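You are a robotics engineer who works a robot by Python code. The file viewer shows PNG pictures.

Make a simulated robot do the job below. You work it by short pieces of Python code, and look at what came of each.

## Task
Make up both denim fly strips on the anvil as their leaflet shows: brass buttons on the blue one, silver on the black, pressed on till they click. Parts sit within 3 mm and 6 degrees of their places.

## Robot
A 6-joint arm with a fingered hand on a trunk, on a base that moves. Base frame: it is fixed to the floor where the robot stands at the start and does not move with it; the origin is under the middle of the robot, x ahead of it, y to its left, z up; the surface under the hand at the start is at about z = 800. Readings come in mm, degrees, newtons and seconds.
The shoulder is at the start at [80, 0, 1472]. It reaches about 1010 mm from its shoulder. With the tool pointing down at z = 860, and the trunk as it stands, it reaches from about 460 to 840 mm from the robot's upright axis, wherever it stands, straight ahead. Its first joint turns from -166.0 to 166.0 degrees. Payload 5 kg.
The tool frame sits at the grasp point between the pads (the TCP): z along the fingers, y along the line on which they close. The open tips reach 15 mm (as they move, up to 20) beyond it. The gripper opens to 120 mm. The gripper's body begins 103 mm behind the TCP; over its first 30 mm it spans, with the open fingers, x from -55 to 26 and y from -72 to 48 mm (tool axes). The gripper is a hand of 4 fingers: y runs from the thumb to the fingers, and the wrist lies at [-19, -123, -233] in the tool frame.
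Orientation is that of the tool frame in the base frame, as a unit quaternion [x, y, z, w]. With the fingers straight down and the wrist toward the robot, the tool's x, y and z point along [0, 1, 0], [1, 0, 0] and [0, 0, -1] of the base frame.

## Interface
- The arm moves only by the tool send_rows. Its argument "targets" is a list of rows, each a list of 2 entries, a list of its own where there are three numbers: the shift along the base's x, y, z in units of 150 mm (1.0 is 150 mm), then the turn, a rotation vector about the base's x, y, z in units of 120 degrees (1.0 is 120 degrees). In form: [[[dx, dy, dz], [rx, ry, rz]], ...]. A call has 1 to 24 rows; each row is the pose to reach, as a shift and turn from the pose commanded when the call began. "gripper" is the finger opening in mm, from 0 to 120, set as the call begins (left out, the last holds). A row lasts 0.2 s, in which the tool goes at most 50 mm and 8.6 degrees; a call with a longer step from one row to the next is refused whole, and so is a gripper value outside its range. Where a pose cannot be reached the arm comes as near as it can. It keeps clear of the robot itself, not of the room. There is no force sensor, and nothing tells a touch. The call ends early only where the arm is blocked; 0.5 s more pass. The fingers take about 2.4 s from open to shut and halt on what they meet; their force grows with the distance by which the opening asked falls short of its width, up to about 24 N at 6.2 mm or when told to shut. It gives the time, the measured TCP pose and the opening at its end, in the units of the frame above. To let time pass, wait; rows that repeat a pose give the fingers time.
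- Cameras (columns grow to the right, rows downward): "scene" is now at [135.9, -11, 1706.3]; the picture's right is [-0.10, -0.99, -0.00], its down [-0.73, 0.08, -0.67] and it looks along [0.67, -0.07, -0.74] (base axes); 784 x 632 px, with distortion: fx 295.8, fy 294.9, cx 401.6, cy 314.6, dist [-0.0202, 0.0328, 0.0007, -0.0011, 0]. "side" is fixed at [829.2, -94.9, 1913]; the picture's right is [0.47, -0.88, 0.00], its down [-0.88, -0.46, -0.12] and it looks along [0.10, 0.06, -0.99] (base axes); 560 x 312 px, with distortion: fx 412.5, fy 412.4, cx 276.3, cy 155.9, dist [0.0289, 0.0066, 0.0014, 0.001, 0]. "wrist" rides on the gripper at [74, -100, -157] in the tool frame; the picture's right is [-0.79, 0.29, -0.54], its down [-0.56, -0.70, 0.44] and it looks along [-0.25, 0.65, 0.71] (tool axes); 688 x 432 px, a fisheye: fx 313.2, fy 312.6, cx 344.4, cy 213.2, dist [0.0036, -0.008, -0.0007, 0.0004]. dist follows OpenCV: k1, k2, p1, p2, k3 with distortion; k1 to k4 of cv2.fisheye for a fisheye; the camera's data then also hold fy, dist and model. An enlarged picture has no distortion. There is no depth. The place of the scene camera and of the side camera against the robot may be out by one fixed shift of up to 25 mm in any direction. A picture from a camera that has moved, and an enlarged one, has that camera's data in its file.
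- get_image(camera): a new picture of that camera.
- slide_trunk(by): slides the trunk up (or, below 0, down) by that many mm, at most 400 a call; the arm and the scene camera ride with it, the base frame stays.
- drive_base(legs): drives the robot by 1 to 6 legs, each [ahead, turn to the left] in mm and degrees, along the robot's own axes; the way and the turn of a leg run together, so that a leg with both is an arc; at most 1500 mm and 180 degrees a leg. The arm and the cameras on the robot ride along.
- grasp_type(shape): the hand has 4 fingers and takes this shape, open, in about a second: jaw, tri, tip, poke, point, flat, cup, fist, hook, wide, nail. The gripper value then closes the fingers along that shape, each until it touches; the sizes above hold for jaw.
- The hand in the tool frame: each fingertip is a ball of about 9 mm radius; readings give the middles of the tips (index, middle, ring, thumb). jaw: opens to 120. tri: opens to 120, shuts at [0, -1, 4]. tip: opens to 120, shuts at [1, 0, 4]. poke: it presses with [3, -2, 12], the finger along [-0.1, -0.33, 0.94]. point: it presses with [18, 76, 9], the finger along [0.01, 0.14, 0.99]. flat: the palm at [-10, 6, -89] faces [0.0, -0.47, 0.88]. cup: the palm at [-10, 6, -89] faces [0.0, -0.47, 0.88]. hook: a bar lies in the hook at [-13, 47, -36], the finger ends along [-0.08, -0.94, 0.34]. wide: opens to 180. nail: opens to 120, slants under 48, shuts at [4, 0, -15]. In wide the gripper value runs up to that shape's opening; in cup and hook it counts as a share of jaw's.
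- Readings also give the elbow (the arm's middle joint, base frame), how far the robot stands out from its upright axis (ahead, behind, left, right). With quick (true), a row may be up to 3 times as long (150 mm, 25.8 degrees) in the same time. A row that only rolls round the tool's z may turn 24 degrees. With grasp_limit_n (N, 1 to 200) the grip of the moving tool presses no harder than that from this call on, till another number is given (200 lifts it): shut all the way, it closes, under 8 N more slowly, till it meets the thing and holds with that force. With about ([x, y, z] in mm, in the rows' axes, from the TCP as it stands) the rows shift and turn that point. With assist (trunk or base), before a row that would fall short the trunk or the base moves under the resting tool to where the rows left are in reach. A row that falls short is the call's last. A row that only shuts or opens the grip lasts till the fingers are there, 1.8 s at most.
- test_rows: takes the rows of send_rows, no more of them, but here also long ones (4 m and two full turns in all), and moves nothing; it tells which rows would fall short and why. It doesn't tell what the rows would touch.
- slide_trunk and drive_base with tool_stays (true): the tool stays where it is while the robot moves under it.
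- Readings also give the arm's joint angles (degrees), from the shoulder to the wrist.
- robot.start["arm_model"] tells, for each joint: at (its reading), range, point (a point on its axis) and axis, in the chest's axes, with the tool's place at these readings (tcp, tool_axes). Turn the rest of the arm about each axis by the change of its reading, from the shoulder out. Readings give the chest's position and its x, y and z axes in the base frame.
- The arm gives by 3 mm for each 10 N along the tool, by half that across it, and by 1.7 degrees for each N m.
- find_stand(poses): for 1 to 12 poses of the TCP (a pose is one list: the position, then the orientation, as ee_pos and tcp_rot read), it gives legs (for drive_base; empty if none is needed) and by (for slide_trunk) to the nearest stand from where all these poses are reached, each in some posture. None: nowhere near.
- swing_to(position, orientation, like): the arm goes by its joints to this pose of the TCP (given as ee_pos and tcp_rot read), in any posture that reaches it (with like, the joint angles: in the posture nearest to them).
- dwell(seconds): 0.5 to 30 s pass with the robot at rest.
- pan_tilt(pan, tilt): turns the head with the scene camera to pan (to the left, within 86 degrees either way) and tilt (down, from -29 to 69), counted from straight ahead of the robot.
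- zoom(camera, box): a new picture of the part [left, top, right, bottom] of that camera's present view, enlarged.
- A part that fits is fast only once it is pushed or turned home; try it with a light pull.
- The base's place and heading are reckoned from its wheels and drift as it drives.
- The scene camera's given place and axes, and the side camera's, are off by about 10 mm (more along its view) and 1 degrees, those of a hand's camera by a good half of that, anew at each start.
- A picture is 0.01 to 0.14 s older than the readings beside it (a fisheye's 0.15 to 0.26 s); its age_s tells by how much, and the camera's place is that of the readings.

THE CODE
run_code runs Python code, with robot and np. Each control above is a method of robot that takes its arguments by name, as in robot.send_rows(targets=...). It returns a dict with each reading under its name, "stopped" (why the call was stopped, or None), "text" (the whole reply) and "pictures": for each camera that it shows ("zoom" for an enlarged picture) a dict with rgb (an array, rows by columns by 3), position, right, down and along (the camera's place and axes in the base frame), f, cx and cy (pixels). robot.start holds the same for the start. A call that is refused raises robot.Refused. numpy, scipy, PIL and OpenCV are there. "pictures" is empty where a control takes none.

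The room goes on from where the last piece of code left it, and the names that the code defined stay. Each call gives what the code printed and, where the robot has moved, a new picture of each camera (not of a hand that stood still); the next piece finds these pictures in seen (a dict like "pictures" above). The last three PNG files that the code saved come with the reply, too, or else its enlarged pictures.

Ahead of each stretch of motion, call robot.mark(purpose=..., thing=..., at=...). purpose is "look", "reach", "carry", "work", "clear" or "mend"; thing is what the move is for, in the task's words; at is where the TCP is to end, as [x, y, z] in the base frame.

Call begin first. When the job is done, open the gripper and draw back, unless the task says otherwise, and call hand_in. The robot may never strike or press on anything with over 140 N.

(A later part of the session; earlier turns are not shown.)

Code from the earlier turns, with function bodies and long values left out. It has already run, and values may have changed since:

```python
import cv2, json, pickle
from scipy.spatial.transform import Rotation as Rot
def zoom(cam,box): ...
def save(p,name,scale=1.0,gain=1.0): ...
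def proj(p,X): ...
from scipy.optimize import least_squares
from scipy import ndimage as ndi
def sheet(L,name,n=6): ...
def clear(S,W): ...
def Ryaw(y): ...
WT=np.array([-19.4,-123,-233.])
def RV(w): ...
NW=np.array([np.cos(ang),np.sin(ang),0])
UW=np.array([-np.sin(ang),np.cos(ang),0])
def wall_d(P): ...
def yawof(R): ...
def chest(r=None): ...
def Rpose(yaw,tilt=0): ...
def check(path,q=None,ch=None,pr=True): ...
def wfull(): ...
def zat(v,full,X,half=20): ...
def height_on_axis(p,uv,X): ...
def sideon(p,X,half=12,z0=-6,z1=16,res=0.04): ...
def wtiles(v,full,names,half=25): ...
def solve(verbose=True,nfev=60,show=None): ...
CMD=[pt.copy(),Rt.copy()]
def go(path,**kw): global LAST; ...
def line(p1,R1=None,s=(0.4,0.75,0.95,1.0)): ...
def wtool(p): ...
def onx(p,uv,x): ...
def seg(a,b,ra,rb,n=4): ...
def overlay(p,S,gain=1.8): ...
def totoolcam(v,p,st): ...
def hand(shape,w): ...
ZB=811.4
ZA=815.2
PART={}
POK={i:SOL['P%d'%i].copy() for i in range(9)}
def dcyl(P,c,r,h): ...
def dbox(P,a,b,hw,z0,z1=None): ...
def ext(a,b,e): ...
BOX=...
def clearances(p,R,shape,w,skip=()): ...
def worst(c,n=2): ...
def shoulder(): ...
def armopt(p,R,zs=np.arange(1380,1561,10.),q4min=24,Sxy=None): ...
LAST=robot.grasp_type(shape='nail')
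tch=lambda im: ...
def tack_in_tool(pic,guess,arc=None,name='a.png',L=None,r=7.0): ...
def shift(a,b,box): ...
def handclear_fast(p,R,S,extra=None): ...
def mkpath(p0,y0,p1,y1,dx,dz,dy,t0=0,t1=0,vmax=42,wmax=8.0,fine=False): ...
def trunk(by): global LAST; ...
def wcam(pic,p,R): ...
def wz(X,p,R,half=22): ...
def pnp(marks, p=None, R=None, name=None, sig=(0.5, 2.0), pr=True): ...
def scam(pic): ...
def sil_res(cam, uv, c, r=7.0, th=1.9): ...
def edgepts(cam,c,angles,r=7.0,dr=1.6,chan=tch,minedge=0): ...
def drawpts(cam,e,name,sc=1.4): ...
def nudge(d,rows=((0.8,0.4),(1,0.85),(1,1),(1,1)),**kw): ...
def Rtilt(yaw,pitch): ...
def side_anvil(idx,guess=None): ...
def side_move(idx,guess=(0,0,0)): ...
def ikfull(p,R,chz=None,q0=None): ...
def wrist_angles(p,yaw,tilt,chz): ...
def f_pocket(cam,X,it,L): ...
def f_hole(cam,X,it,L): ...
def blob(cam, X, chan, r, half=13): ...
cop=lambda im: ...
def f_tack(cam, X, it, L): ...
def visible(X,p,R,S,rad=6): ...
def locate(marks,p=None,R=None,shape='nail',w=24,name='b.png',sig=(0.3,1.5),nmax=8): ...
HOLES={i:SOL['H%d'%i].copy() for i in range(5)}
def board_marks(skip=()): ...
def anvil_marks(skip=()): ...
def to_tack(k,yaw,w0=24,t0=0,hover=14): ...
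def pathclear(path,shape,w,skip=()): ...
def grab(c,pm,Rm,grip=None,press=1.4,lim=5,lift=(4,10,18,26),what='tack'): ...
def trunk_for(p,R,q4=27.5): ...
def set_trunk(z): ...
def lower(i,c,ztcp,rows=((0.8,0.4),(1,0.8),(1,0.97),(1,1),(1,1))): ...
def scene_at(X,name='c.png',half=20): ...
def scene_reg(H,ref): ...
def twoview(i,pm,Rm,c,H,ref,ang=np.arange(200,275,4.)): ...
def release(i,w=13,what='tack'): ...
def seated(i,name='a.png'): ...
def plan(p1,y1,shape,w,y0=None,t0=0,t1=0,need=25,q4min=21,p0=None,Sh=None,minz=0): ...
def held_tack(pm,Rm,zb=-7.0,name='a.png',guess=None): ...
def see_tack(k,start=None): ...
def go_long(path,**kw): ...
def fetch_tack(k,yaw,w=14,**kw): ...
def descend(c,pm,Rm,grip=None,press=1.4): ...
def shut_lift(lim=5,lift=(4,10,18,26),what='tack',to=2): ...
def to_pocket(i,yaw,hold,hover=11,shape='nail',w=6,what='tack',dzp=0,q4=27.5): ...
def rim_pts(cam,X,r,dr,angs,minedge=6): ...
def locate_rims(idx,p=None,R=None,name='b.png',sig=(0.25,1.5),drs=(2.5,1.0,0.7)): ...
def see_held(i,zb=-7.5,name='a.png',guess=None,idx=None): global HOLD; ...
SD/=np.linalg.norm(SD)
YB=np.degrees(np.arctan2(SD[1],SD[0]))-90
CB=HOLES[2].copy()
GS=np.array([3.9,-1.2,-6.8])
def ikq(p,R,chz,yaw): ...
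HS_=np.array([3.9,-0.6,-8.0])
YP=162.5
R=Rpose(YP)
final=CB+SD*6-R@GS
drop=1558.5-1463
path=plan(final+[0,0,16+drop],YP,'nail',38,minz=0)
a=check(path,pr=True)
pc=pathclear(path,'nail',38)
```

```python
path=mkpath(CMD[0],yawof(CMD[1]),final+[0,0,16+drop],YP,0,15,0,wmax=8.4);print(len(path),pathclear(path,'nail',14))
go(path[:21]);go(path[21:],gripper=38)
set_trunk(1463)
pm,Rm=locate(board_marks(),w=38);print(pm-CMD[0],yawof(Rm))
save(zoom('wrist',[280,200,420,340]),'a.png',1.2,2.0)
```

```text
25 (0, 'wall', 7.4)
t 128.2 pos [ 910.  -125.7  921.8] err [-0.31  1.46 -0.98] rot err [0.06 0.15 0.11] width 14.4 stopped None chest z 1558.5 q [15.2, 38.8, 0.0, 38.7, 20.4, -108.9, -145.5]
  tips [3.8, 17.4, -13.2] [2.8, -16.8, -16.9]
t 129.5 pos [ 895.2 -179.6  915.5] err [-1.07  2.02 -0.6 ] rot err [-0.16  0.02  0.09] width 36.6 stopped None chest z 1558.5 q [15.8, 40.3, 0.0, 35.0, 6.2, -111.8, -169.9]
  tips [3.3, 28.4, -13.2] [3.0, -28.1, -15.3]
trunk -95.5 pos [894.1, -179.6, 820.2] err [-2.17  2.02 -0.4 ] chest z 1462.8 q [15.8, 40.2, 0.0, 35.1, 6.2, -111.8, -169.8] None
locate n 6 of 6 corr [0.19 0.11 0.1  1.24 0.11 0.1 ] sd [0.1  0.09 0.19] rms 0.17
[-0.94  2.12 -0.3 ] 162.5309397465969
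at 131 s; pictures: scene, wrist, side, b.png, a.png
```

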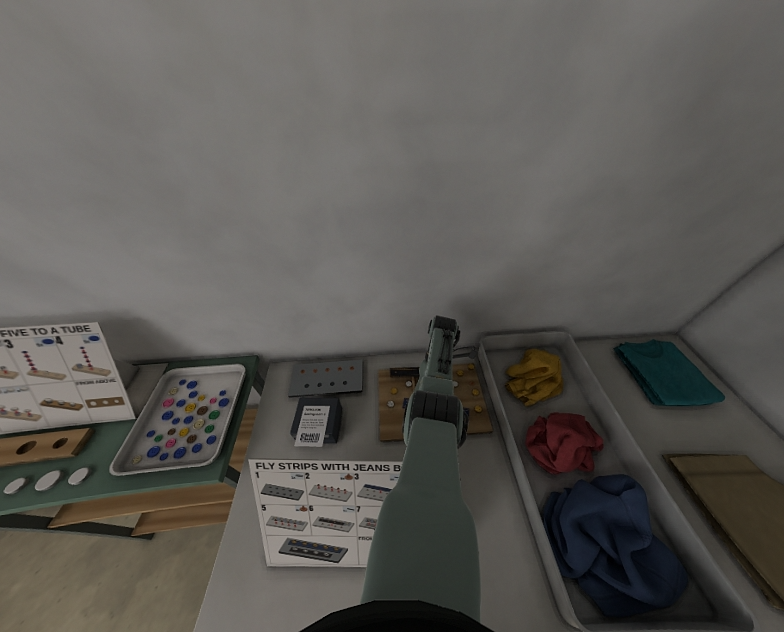

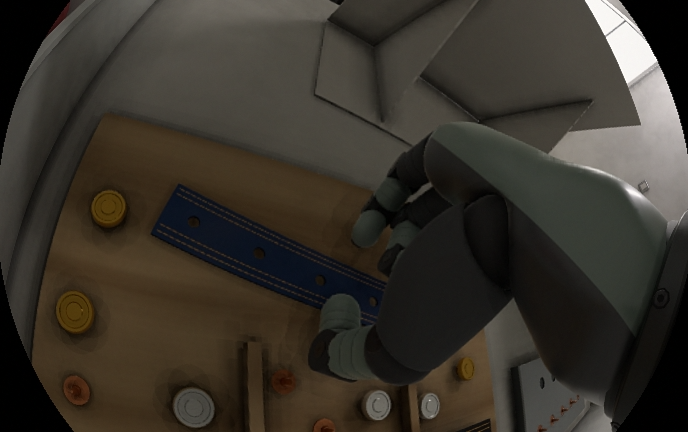

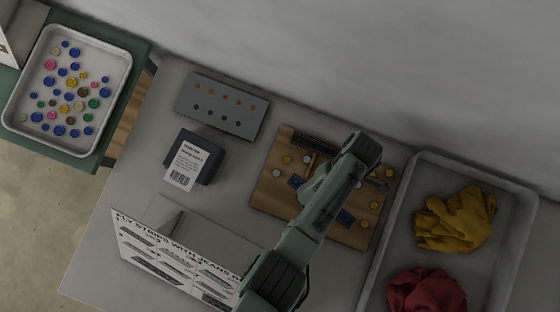

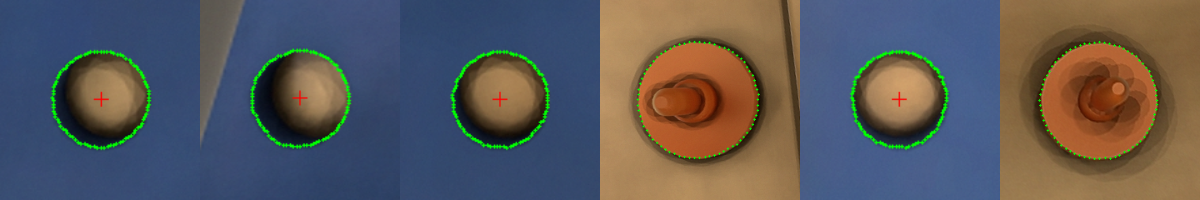

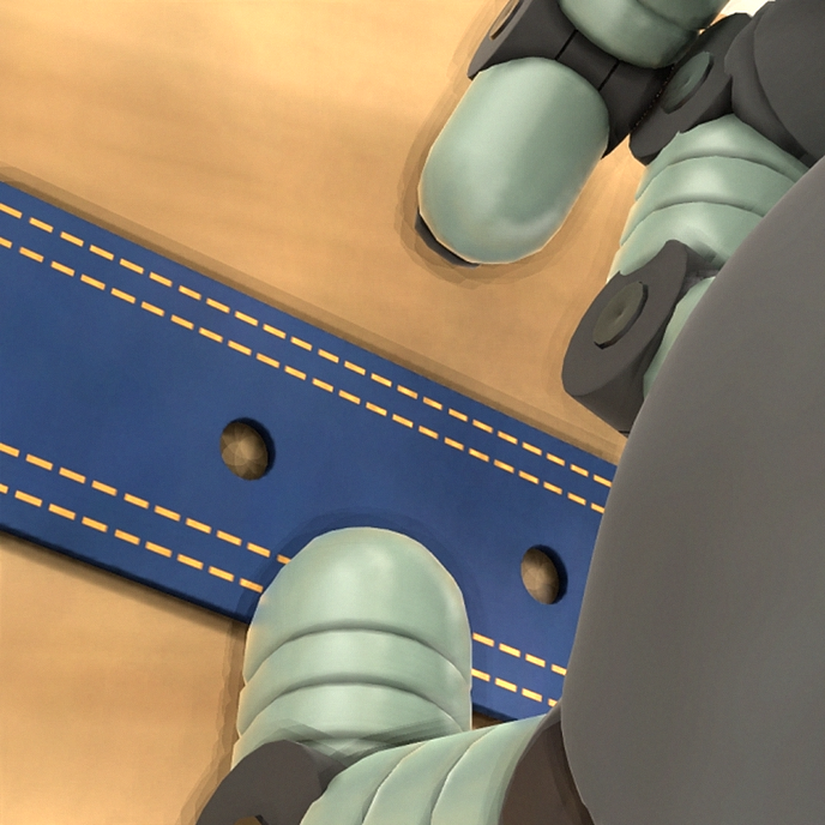

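```python
V1={k:wcam(wz(PART[k]+[0,0,5],pm,Rm,30),pm,Rm) for k in ('B3','B4','S3','S2','S1','B0','T5','T8')}
sheet([cv2.resize(np.clip(q['rgb']*2.0,0,255).astype(np.uint8),(200,200),interpolation=cv2.INTER_AREA) for q in V1.values()],'c.png',8)
target=CB+SD*5
fin=target-Rm@GS;print('T8 in tool',(PART['T8']-fin)@Rm,worst(clearances(fin,Rm,'nail',38,skip=('blue',)),3))
descend(target,pm,Rm,GS,press=1.0)
pm,Rm=locate(board_marks(),w=38);print(pm,(target-pm)@Rm,yawof(Rm))
save(zoom('wrist',[280,200,420,340]),'a.png',1.2,2.0)
```

```text
T8 in tool [  7.24 -68.88  -7.03] T8 4 rib2 15 T7 24
t 132.3 pos [ 894.8 -183.7  804.8] err [-1.3  -1.09  1.2 ] rot err [-0.19 -0.11 -0.1 ] width 37.4 stopped None chest z 1462.9 q [16.0, 43.6, 0.0, 25.5, 5.8, -105.7, -170.7]
  tips [3.2, 27.8, -15.3] [3.0, -28.1, -15.3]
locate n 5 of 6 corr [ 0.03 -0.    0.05  0.73  1.14  0.  ] sd [0.11 0.08 0.27] rms 0.36
[ 895.53 -182.56  804.8 ] [ 3.79 -1.78 -6.58] 162.4836916810417
at 132 s; pictures: scene, wrist, side, c.png, b.png, a.png
```

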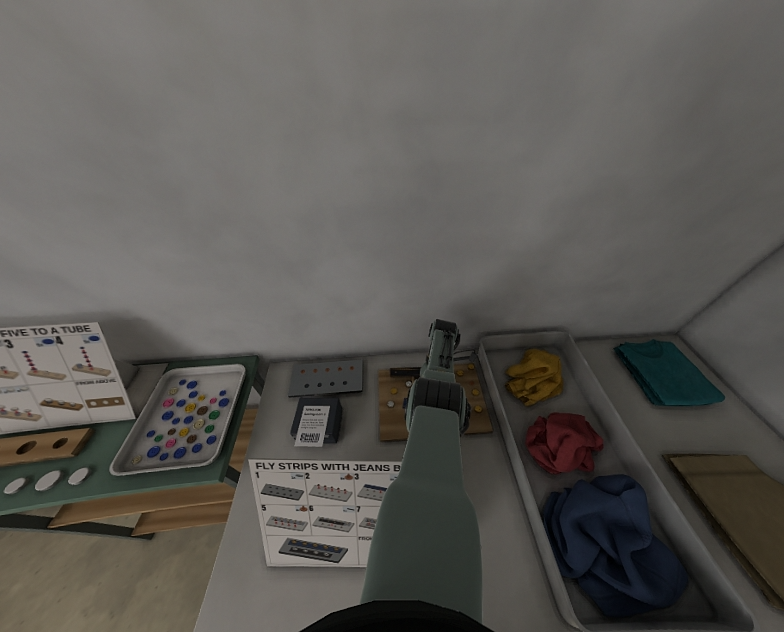

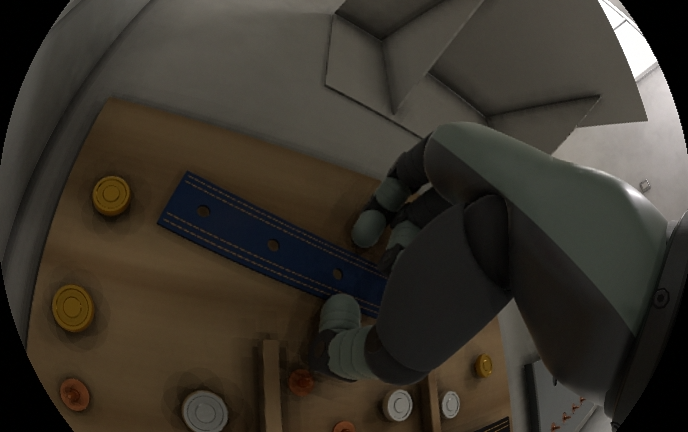

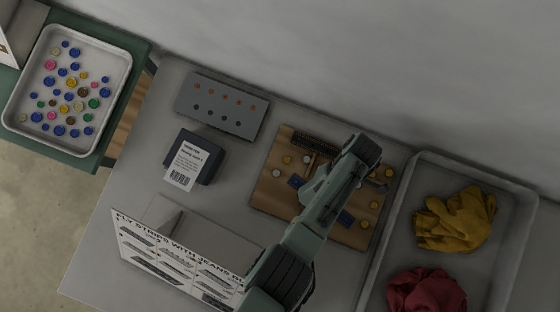

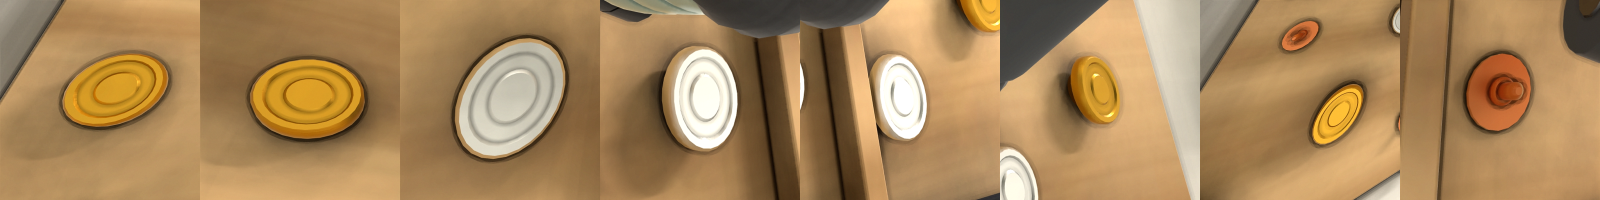

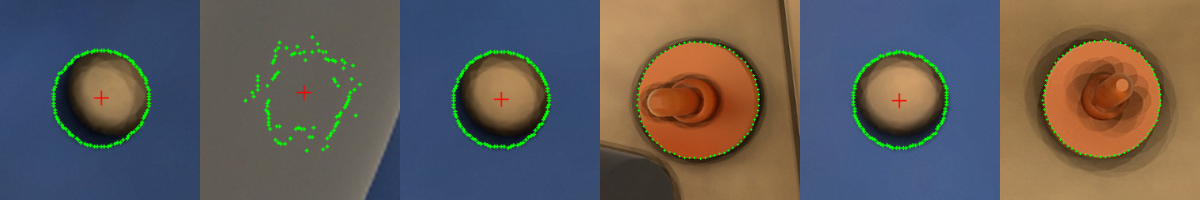

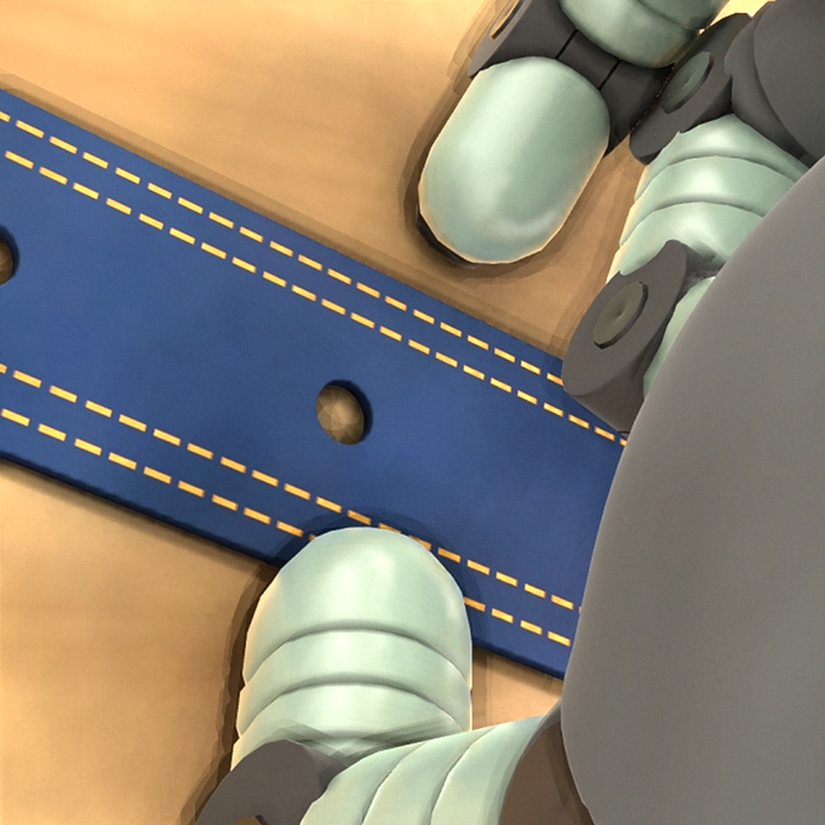

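```python
# strip frame: x across (away from the robot at pick), y along (towards H0), z up, origin = middle hole on the top face
def strip_tiles(T,p,R,ss=(-84,-42,0),half=42):
    out=[]
    for s in ss:
        q=wz(T[0]+T[1]@[0,s,0],p,R,half)
        if q is not None: out.append(q)
    return out
def rect(cam,T,s0,s1,res=0.1,hw=22):
    n,s=np.meshgrid(np.arange(-hw,hw,res),np.arange(s0,s1,res),indexing='ij')
    P=T[0]+np.stack([n,s,0*n],-1).reshape(-1,3)@T[1].T;uv=proj(cam,P).reshape(*n.shape,2).astype(np.float32)
    return cv2.remap(cam['rgb'],uv[...,0],uv[...,1],cv2.INTER_LINEAR,borderValue=0)
TB=(HOLES[2].copy(),np.array([[SD[1],SD[0],0],[-SD[0],SD[1],0],[0,0,1.]]))
tiles=strip_tiles(TB,pm,Rm)
ims=[rect(wcam(q,pm,Rm),TB,s-21,s+21) for q,s in zip(tiles,(-84,-42,0))]
save(np.hstack(ims),'a.png',1,2.0)
V2={k:wcam(wz(PART[k]+[0,0,5],pm,Rm,30),pm,Rm) for k in ('B3','B4','S3','S2','S1','B0','T5','T8')};POSE2=(pm.copy(),Rm.copy());TILES2=tiles
```

```text
at 132 s; pictures: a.png
```

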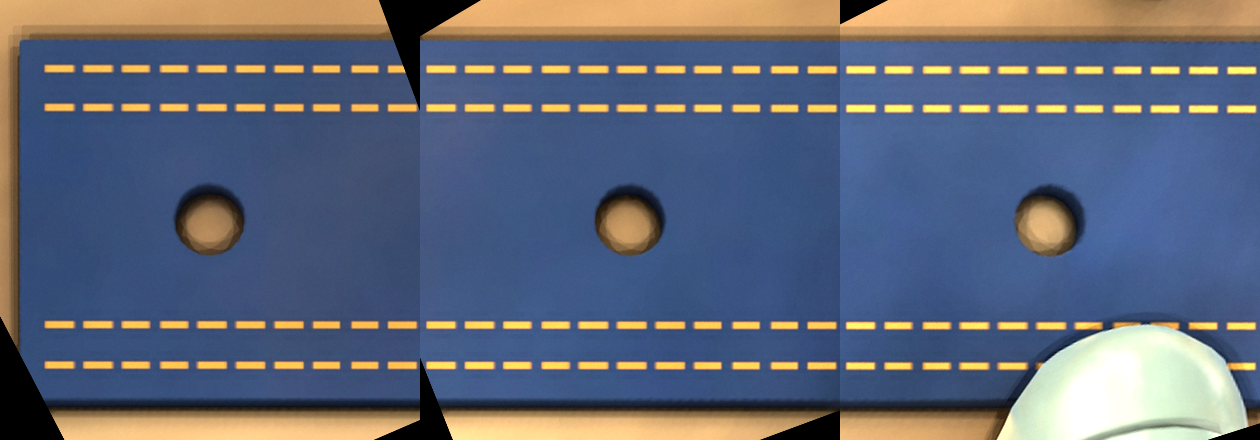

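```python
def dashes(im,res=0.1):
    f=im.astype(float);g=ndi.gaussian_filter(f[...,0]-0.0*f[...,2],1.0);bg=ndi.grey_opening(g,size=(17,1));d=g-bg;th=max(0.4*np.percentile(d,98.5),8)
    lab,n=ndi.label(d>th);out=[]
    for i,sl in enumerate(ndi.find_objects(lab)):
        h=sl[0].stop-sl[0].start;w=sl[1].stop-sl[1].start
        if 4<=h<=13 and 24<=w<=35 and sl[1].start>1 and sl[1].stop<im.shape[1]-1:
            m=(lab[sl]==i+1)
            if m.mean()>0.55: c=ndi.center_of_mass(m);out.append([(sl[0].start+c[0])*res,(sl[1].start+c[1])*res])
    return np.array(out).reshape(-1,2)
DM=np.vstack([dashes(im)+[-22,s-21] for im,s in zip(ims,(-84,-42,0))]);print(len(DM),np.sort(DM[:,0]).round(1)[::6],np.sort(DM[np.abs(DM[:,0]+15)<1,1]).round(1))
def holes_in(pic,dark=False):
    f=ndi.gaussian_filter(pic['rgb'].astype(float),(1.5,1.5,0));m=(f[...,2]>1.25*f[...,0]+3)
    m=ndi.binary_opening(m,iterations=1);lab,n=ndi.label(~m);out=[]
    for i,sl in enumerate(ndi.find_objects(lab)):
        h=sl[0].stop-sl[0].start;w=sl[1].stop-sl[1].start;k=(lab[sl]==i+1)
        if 20<min(h,w) and max(h,w)<130 and max(h,w)<1.8*min(h,w) and k.mean()>0.62 and min(sl[0].start,sl[1].start)>1 and sl[0].stop<m.shape[0]-1 and sl[1].stop<m.shape[1]-1:
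            c=ndi.center_of_mass(k);out.append([sl[1].start+c[1],sl[0].start+c[0]])
    return np.array(out).reshape(-1,2)
def strip_pose(T,p,R,model=None,ss=(-84,-42,0),coarse=True,name='a.png'):
    model=DM if model is None else model
    tiles=[wz(T[0]+T[1]@[0,s,0],p,R,42) for s in ss];ss=[s for s,q in zip(ss,tiles) if q is not None];cams=[wcam(q,p,R) for q in tiles if q is not None];T0=T
    def mk(x): return (T0[0]+T0[1]@x[3:],T0[1]@RV(x[:3]))
    def rr(x,obs):
        Tx=mk(x);return np.concatenate([((proj(c,Tx[0]+np.c_[M,np.zeros(len(M))]@Tx[1].T)-uv)/c['f']*200).ravel() for c,M,uv in obs])
    x=np.zeros(6)
    if coarse:
        obs=[]
        for c,s in zip(cams,ss):
            h=holes_in(c);u=proj(c,T[0]+T[1]@[0,s,0])[0]
            if len(h): j=np.linalg.norm(h-u,axis=1).argmin();obs.append((c,np.array([[0,s]]),h[j:j+1]))
        x=least_squares(lambda x:np.r_[rr(x,obs)/0.4,x/[3,2,10,10,5,3]],x).x
    for it in range(3):
        T=mk(x);obs=[];I=[]
        for c,s in zip(cams,ss):
            im=rect(c,T,s-21,s+21);I.append(im);d=dashes(im)+[-22,s-21]
            if not len(d): continue
            D=np.linalg.norm(d[:,None]-model[None],axis=2);j=D.argmin(1);ok=D.min(1)<(1.8 if it<2 else 0.6)
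            if ok.any(): obs.append((c,model[j[ok]],proj(c,T[0]+np.c_[d[ok],np.zeros(ok.sum())]@T[1].T)))
        f=least_squares(lambda x:np.r_[rr(x,obs)/0.1,x/[20,20,20,20,20,20]],x,loss='soft_l1');x=f.x
    T=mk(x);print('strip: n',[len(o[1]) for o in obs],'med',round(float(np.median(np.abs(f.fun[:-6]))*0.1),3),'change',x)
    if name: save(np.hstack(I),name,0.8,2.0)
    return T
def in_tool(T,p,R): return ((T[0]-p)@R,R.T@T[1])
def from_tool(Tt,p,R): return (p+R@Tt[0],R@Tt[1])
def show_strip(T,p,R):
    Tt=in_tool(T,p,R);print('  in tool: middle',Tt[0],'long axis',Tt[1][:,1].round(4),'skew %.2f'%np.degrees(np.arctan2(Tt[1][1,1],abs(Tt[1][0,1]))),'up',Tt[1][:,2].round(4),'| world',T[0],'normal yaw %.2f'%(np.degrees(np.arctan2(T[1][1,1],T[1][0,1]))-90),'slope along %.2f across %.2f'%(np.degrees(np.arcsin(T[1][2,1])),np.degrees(np.arcsin(T[1][2,0]))));return Tt
T=strip_pose(TB,pm,Rm,name=None);show_strip(T,pm,Rm)
robot.mark(purpose='reach',thing='blue fly strip',at=CMD[0].tolist())
go([(CMD[0],CMD[1])],gripper=0,grasp_limit_n=5)
pm,Rm=locate([(PART[k],f_tack) for k in('T5','T8','T7')],pm,Rm,w=28,sig=(0.2,0.7))
T=strip_pose(TB,pm,Rm);TT=show_strip(T,pm,Rm)
save(zoom('wrist',[280,200,420,340]),'c.png',1.2,2.0)
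```

```text
121 [-15.2 -15.2 -15.1 -15.1 -15.  -15.  -11.3 -11.2 -11.2 -11.2 -11.1  10.4  10.5  10.5  10.5  10.5  14.5  14.5  14.5  14.6  21.7] [-99.1 -95.2 -91.5 -87.6 -83.8 -80.  -76.2 -72.4 -68.6 -60.9 -57.1 -53.3 -49.5 -45.7 -41.8 -38.  -34.3 -30.4 -26.6 -22.8 -19.  -15.2 -11.3  -7.6
  -3.7   0.1   3.9   7.7  11.5  15.3  19.1]
strip: n [39, 44, 38] med 0.001 change [-0.  0.  0. -0.  0. -0.]
  in tool: middle [ 8.74 -2.57 -8.32] long axis [-0.99  0.16 -0.  ] skew 9.12 up [ 0.  0. -1.] | world [ 895.37 -191.63  813.15] normal yaw -8.40 slope along -0.00 across -0.00
t 133.4 pos [ 895.  -183.9  804.5] err [-1.1  -1.29  0.9 ] rot err [-0.19 -0.11 -0.1 ] width 30.3 stopped None chest z 1462.9 q [16.0, 43.6, 0.0, 25.5, 5.8, -105.7, -170.7]
  tips [3.6, 24.3, -14.9] [2.2, -26.3, -17.1]
locate n 2 of 2 corr [ 0.04  0.06  0.09 -0.08 -0.32 -0.97] sd [0.15 0.17 0.44] rms 0.18
strip: n [38, 43, 33] med 0.011 change [ 0.02 -0.08 -4.07 -2.01 -1.14 -0.  ]
  in tool: middle [ 9.86 -0.72 -9.28] long axis [-1.    0.09 -0.  ] skew 4.95 up [ 0.  0. -1.] | world [ 893.21 -192.47  813.15] normal yaw -12.47 slope along 0.02 across 0.08
at 133 s; pictures: scene, wrist, side, b.png, a.png, c.png
```

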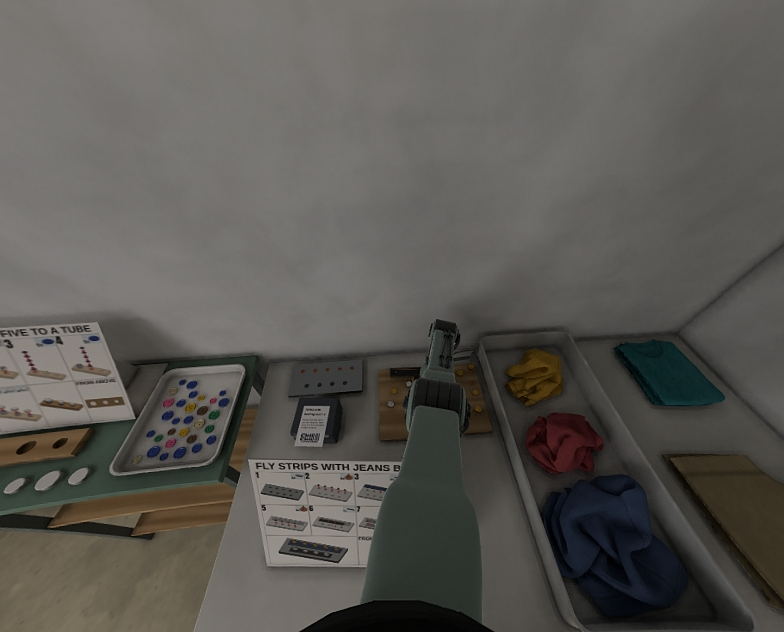

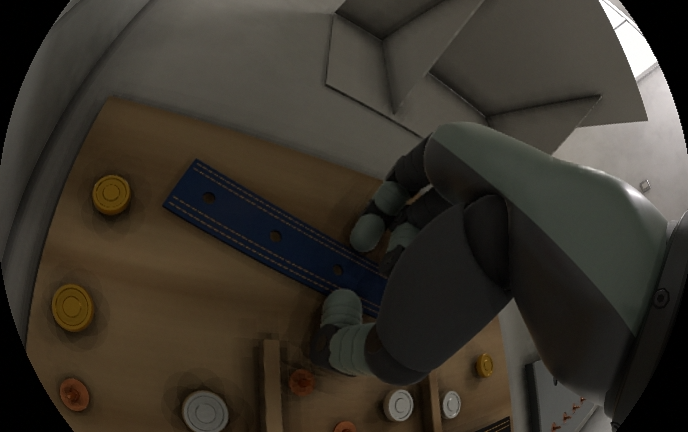

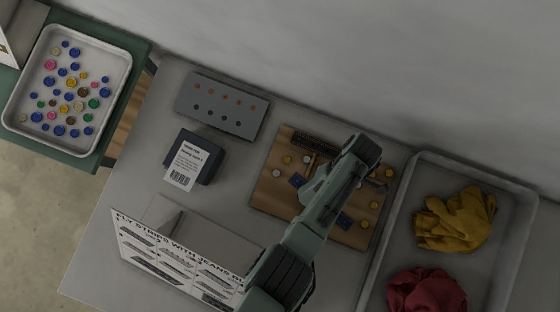

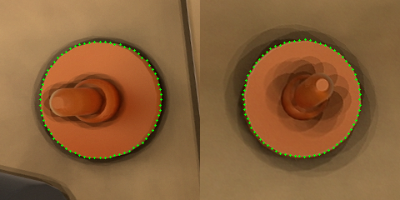

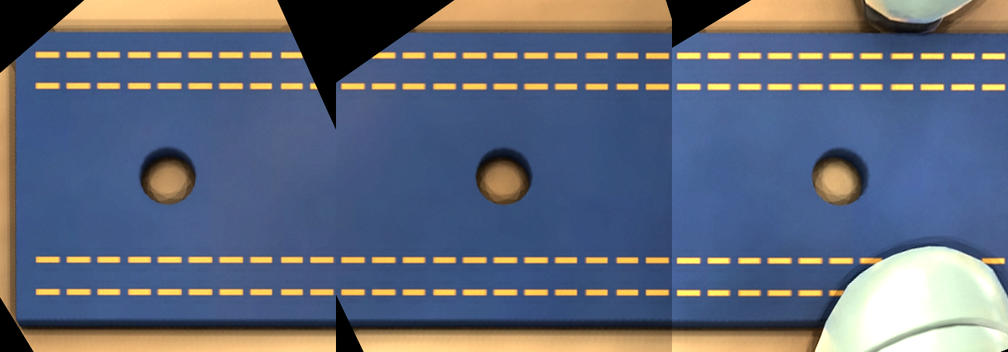

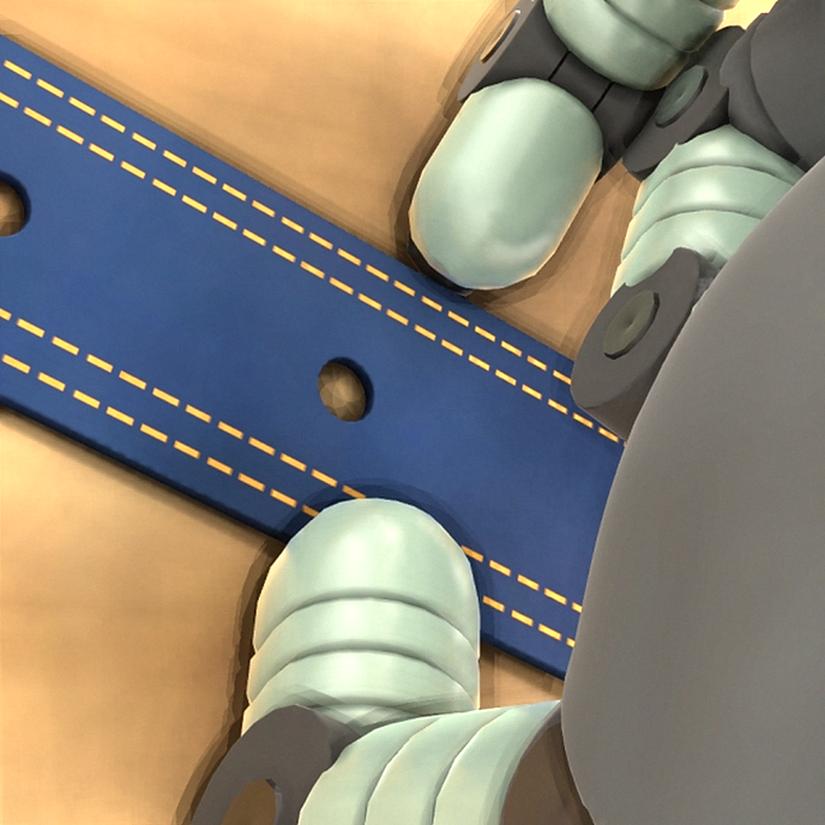

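```python
robot.mark(purpose='carry',thing='blue fly strip to the five tacks on the anvil',at=(POK[2]+[0,0,-1]).tolist())
bk=Rm[:,1]*[1,1,0]
go([(CMD[0]+bk*a+[0,0,b],CMD[1]) for a,b in ((1.5,2),(3.5,5),(4.5,9),(5,11),(5,11))])
pm,Rm=locate([(PART[k],f_tack) for k in('T5','T8','T7')],w=28,sig=(0.2,1.2))
T=strip_pose(from_tool(TT,pm,Rm),pm,Rm);TT=show_strip(T,pm,Rm)
save(zoom('wrist',[280,200,420,340]),'c.png',1.2,2.0)
```

```text
t 134.5 pos [ 891.3 -180.2  814.3] err [-0.03  0.91 -0.3 ] rot err [-0.12 -0.2  -0.1 ] width 29.8 stopped None chest z 1462.9 q [15.9, 39.5, 0.0, 35.5, 6.1, -111.4, -170.0]
  tips [3.2, 23.9, -15.0] [2.2, -26.3, -17.1]
locate n 1 of 1 corr [ 0.    0.01 -0.01  0.16 -0.55 -0.22] sd [0.16 0.56 1.15] rms 0.03
strip: n [39, 44, 33] med 0.01 change [-0.12 -0.12  0.25 -0.11 -0.22 -0.38]
  in tool: middle [10.09 -0.63 -8.9 ] long axis [-1.    0.09 -0.  ] skew 5.20 up [ 0.    0.01 -1.  ] | world [ 889.02 -190.53  823.  ] normal yaw -12.38 slope along -0.08 across 0.33
at 135 s; pictures: scene, wrist, side, b.png, a.png, c.png
```

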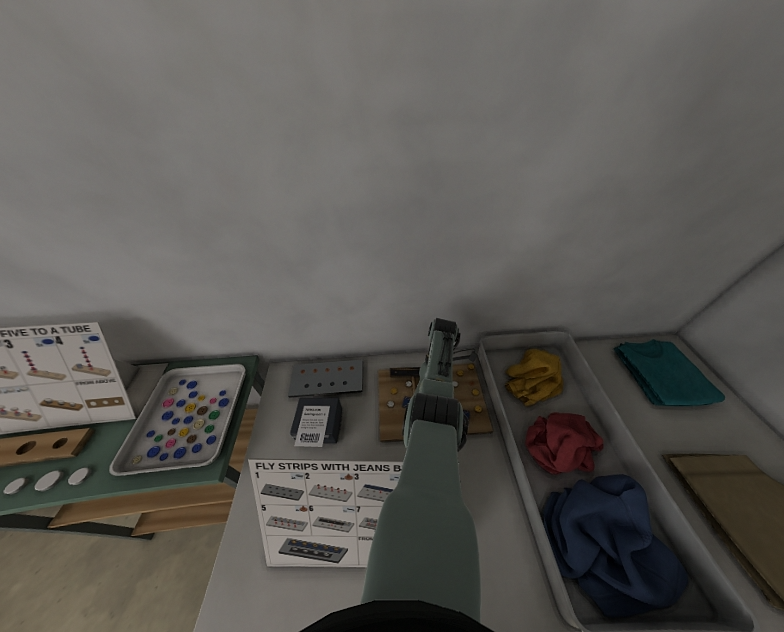

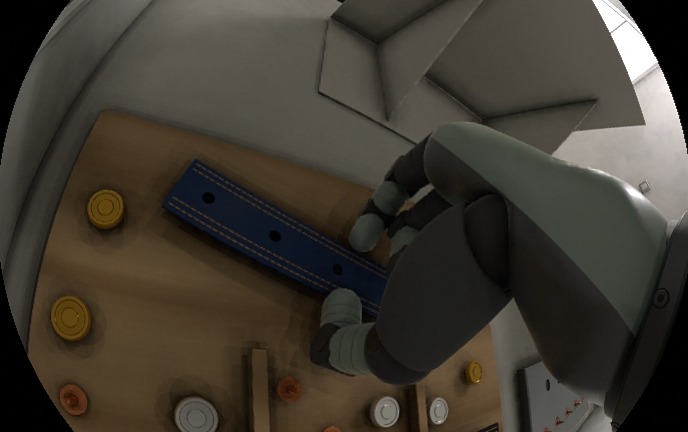

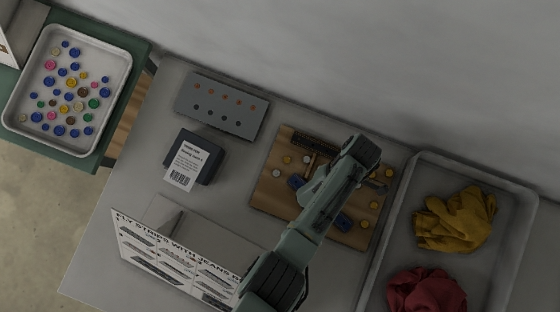

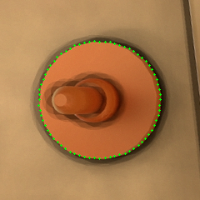

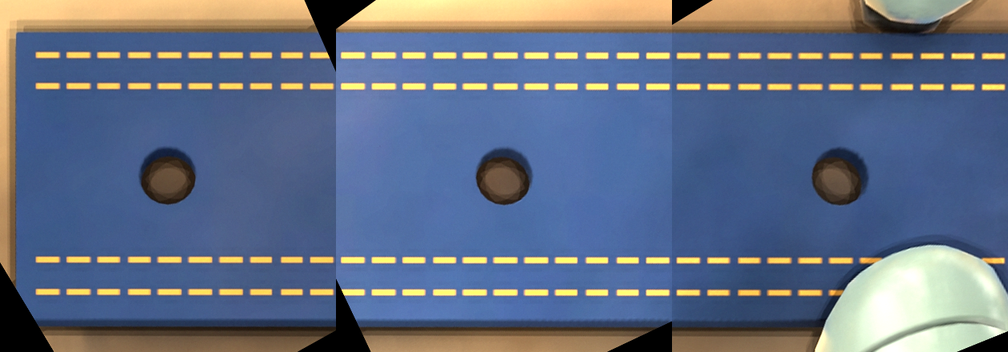

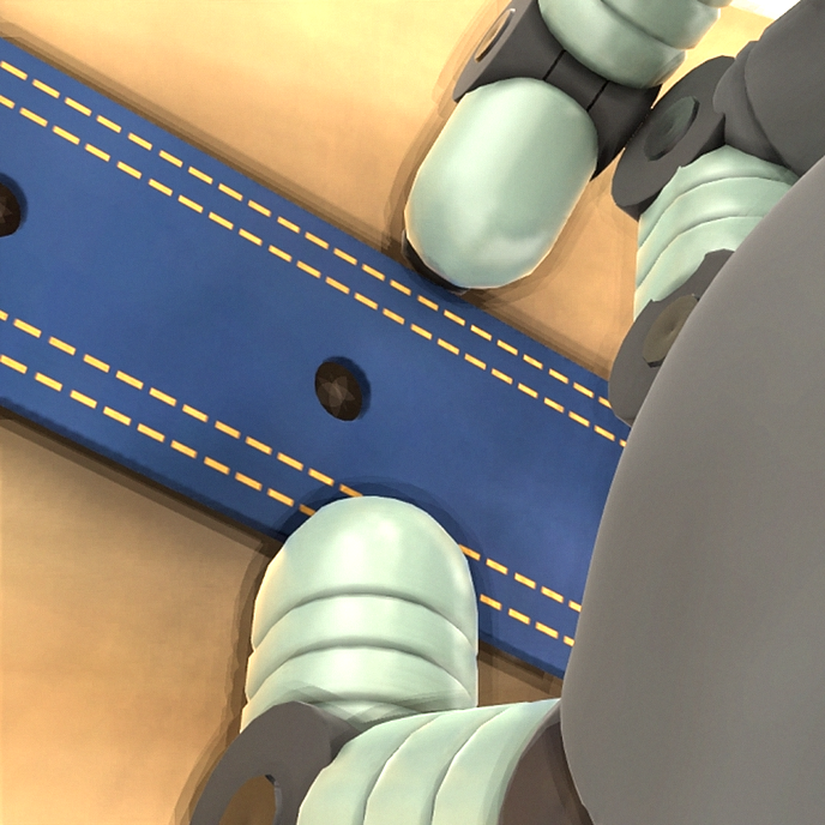

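```python
def strip_goal(C,h,phi,Tt,sgn=-1):
    # world pose of the strip (top face middle h above the anvil, far edge raised by phi) and the tool pose for it
    A=np.array([sgn*NW,sgn*UW,[0,0,1.]]).T;A=RV(-phi*UW)@A;T=(C+[0,0,h],A);R=A@Tt[1].T;return T[0]-R@Tt[0],R,T
def strip_spheres(Tt,L=102): return np.array([[*(Tt[0]+Tt[1]@[n,s,-1]),2] for n in(-17,17) for s in np.linspace(-L,L,9)])
for phi in (10,11,12,13,14):
    p,R,T_=strip_goal(POK[2],8,phi,TT);o=[]
    for w in (30,35):
        S=hand('nail',w);P=S[:,:3]@R.T+p;low=(P[:,2]-S[:,3]).min()-ZA;o.append('w%d low %.1f wall %.1f'%(w,low,(wall_d(P)-S[:,3]).min()))
    print(phi,o,'near edge bottom %.1f'%(8-2-17.9*np.sin(np.radians(phi))),'arm',clear(np.array([*shoulder()[:2],1558.5]),p+R@WT)[:2],yawof(R),R[:,1].round(3))
```

```text
10 ['w30 low 1.8 wall 0.4', 'w35 low 1.3 wall -1.3'] near edge bottom 2.9 arm (array(23.64), np.float64(27.329518566236366)) 1.6400932303007332 [0.98 0.03 0.18]
11 ['w30 low 1.3 wall 1.2', 'w35 low 0.8 wall -0.5'] near edge bottom 2.6 arm (array(20.4), np.float64(27.451042194574885)) 1.6225340862808935 [0.98 0.03 0.2 ]
12 ['w30 low 0.9 wall 2.1', 'w35 low 0.4 wall 0.4'] near edge bottom 2.3 arm (array(17.38), np.float64(27.45737468687676)) 1.6032411603453818 [0.98 0.03 0.21]
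13 ['w30 low 0.4 wall 2.9', 'w35 low -0.1 wall 1.2'] near edge bottom 2.0 arm (array(14.56), np.float64(27.348650496474477)) 1.5821838428785986 [0.97 0.03 0.23]
14 ['w30 low -0.0 wall 3.8', 'w35 low -0.6 wall 2.1'] near edge bottom 1.7 arm (array(11.77), np.float64(27.122529994417512)) 1.559328426062298 [0.97 0.03 0.25]
at 135 s; pictures: none, as the robot has not moved
```

```python
def loc_of(R,yaw): return Rot.from_matrix(Ryaw(yaw).T@R).as_rotvec()
def near_yaw(R,ref):
    y=yawof(R);return y+360*round((ref-y)/360)
YAWNOW=[162.5]
def curve(p0,R0,y0,p1,R1,y1,dx,dz,dy,pw,du=0):
    l0=loc_of(R0,y0);l1=loc_of(R1,y1)
    def at(s):
        b=4*s*(1-s);bz=np.sin(np.pi*s)**0.8 if 0<s<1 else 0
        l=l0*(1-s)**pw+l1*s**pw
        return p0+(p1-p0)*s+b*(dx*NW+du*UW)+np.array([0,0,bz*dz]),Ryaw(y0+(y1-y0)*s+b*dy)@Rot.from_rotvec(l).as_matrix()
    return at
def timed(at,vmax=42,wmax=8.3):
    ss=np.linspace(0,1,161);Q=[at(s) for s in ss]
    d=np.array([max(np.linalg.norm(Q[i+1][0]-Q[i][0])/vmax,np.degrees(Rot.from_matrix(Q[i+1][1]@Q[i][1].T).magnitude())/wmax) for i in range(160)]);cum=np.r_[0,np.cumsum(d)]
    n=max(int(np.ceil(cum[-1]+2.0)),3);v=np.ones(n);v[0]=0.45;v[-1]=0.25;v[-2]=0.65 if n>3 else v[-2];v[1]=min(v[1],0.85)
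    while cum[-1]/v.sum()>1.0: v=np.insert(v,len(v)//2,1.0)
    tt=np.cumsum(v)/v.sum()*cum[-1];return [at(min(1,float(np.interp(t,cum,ss)))) for t in tt]
def plan2(p1,R1,y1,S,need=22,q4min=21,minz=0,p0=None,R0=None,y0=None,Sh=None,hneed=25):
    p0=CMD[0] if p0 is None else p0;R0=CMD[1] if R0 is None else R0;y0=near_yaw(R0,YAWNOW[0]) if y0 is None else y0
    Sh=shoulder() if Sh is None else Sh;best=None;ss=np.linspace(0,1,17)
    opts=sorted([(dz+0.7*abs(dx)+1.5*abs(dy)+3*(pw-1),dx,dz,dy,pw) for dz in (0,15,30,50,75,100,130) if dz>=minz for dx in (0,-20,20,-40,40,-70,70) for dy in (0,20,-20,45,-45) for pw in (1,3)])
    for cost,dx,dz,dy,pw in opts:
        at=curve(p0,R0,y0,p1,R1,y1,dx,dz,dy,pw);Q=[at(s) for s in ss];W=np.array([p+R@WT for p,R in Q])
        c,q4,fd=clear(np.broadcast_to(Sh,W.shape),W);q6=np.degrees(np.arccos([f@(q[1]@[0,0.6,0.8]) for f,q in zip(fd,Q)]))
        if (q4[1:-1]<min(q4min,q4[0]-1,q4[-1]-1)).any() or (q6[1:-1]>113.5).any() or (q6[1:-1]<12).any(): continue
        ma=c[1:-1].min()-min(need,c[0]-3,c[-1]-3)
        if best and min(ma,0)<=best[0]: continue
        h=np.array([handclear_fast(p,R,S) for p,R in Q]);lim=np.minimum(hneed,np.minimum(h[0]+50*ss,h[-1]+50*(1-ss)))
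        m=min(ma,(h-lim)[1:-1].min(),0)
        if best is None or m>best[0]: best=(m,(dx,dz,dy,pw),round(c.min()),round(h.min()),round(q4.min()),round(q6.max()),at)
        if m>=0: break
    print('plan (dx,dz,dyaw,pw)',best[1],'short by',round(best[0]),'arm',best[2],'hand',best[3],'q4',best[4],'q6',best[5])
    return timed(best[6])
CMD[0],CMD[1]=pm.copy(),Rm.copy()
set_trunk(1558.5)
pG,RG,TG=strip_goal(POK[2],7.7,12,TT)
SH=np.vstack([hand('nail',30),strip_spheres(TT)])
path=plan2(pG+[0,0,16]-5*NW,RG,yawof(RG),SH)
print(len(path),check(path,pr=True)[0])
for p,R in path:
    P=SH[:,:3]@R.T+p;print('wall %.0f box %.0f low %.0f'%((wall_d(P)-SH[:,3]).min(),(dbox(P,*BOX['box'])-SH[:,3]).min(),(P[:,2]-SH[:,3]).min()),end=' | ')
```

```text
trunk 95.5 pos [891.6, -179.9, 911.1] err [0.14 0.85 1.52] chest z 1557.4 q [15.9, 39.6, 0.0, 35.2, 6.0, -111.3, -170.0] None
plan (dx,dz,dyaw,pw) (20, 75, -45, 3) short by 0 arm 1 hand 17 q4 35 q6 111
[ 894. -177.  914.] 159 [  16.   40.    0.   36.    8. -112. -166.] err 0.0 leaf 112 wrist-wall 114
[ 898. -170.  919.] 152 [  17.   39.    0.   37.   12. -112. -160.] err 0.0 leaf 112 wrist-wall 114
[ 903. -161.  924.] 144 [  17.   39.    0.   39.   17. -111. -152.] err 0.0 leaf 108 wrist-wall 117
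[ 908. -152.  928.] 136 [  18.   38.    0.   42.   21. -111. -144.] err 0.0 leaf 102 wrist-wall 122
[ 913. -143.  932.] 128 [  19.   36.    0.   46.   25. -110. -136.] err 0.0 leaf 94 wrist-wall 128
[ 918. -133.  936.] 120 [  19.   34.    0.   50.   28. -108. -128.] err 0.0 leaf 84 wrist-wall 136
[ 923. -123.  939.] 112 [  19.   32.    0.   54.   32. -106. -120.] err 0.0 leaf 74 wrist-wall 145
[ 928. -113.  942.] 104 [  19.   30.    0.   58.   34. -103. -112.] err 0.0 leaf 64 wrist-wall 155
[ 933. -102.  944.] 96 [  19.   28.    0.   62.   36. -100. -103.] err 0.0 leaf 56 wrist-wall 165
[938. -91. 947.] 88 [ 18.  25.   0.  67.  37. -97. -95.] err 0.0 leaf 48 wrist-wall 176
[944. -80. 948.] 80 [ 18.  23.   0.  71.  37. -93. -87.] err 0.0 leaf 42 wrist-wall 187
[949. -68. 950.] 72 [ 16.  21.   0.  74.  37. -88. -79.] err 0.0 leaf 37 wrist-wall 198
[955. -55. 950.] 64 [ 15.  19.   0.  78.  35. -83. -71.] err 0.0 leaf 33 wrist-wall 207
[961. -41. 950.] 56 [ 13.  17.   0.  80.  33. -78. -62.] err 0.0 leaf 30 wrist-wall 216
[967. -27. 949.] 48 [ 10.  15.   0.  83.  30. -73. -53.] err 0.0 leaf 28 wrist-wall 224
[973. -11. 946.] 40 [  7.  13.   0.  84.  25. -68. -42.] err 0.0 leaf 26 wrist-wall 230
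[979.   7. 942.] 32 [  3.  13.   0.  84.  19. -63. -31.] err 0.0 leaf 23 wrist-wall 234
[986.  27. 935.] 24 [ -1.  12.   0.  84.  12. -58. -18.] err 0.0 leaf 20 wrist-wall 237
[993.  50. 925.] 16 [ -5.  13.   0.  81.   2. -53.  -3.] err 0.0 leaf 17 wrist-wall 237
[1002.   81.  907.] 8 [-11.  14.   0.  75.  -9. -48.  14.] err 0.0 leaf 11 wrist-wall 236
[1009.  113.  884.] 3 [-16.  17.   0.  66. -21. -42.  31.] err 0.0 leaf 5 wrist-wall 235
[1015.  143.  858.] 1 [-20.  21.   0.  54. -33. -36.  47.] err 0.0 leaf 1 wrist-wall 235
[1018.  161.  839.] 1 [-22.  24.   0.  44. -43. -30.  59.] err 0.0 leaf 1 wrist-wall 236
[1019.  167.  830.] 2 [-22.  26.   0.  39. -48. -28.  65.] err 0.0 leaf 3 wrist-wall 237
24 0.7484666969947469
wall 66 box 190 low 919 | wall 66 box 188 low 924 | wall 69 box 188 low 929 | wall 74 box 191 low 934 | wall 80 box 196 low 938 | wall 88 box 203 low 941 | wall 97 box 193 low 945 | wall 94 box 185 low 948 | wall 88 box 179 low 950 | wall 82 box 173 low 953 | wall 74 box 168 low 954 | wall 69 box 150 low 955 | wall 64 box 128 low 956 | wall 62 box 109 low 956 | wall 61 box 93 low 954 | wall 61 box 82 low 952 | wall 62 box 75 low 947 | wall 51 box 71 low 940 | wall 40 box 73 low 930 | wall 28 box 74 low 912 | wall 18 box 61 low 888 | wall 11 box 54 low 860 | wall 8 box 47 low 840 | wall 7 box 46 low 832 |
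at 136 s; pictures: scene, wrist, side
```

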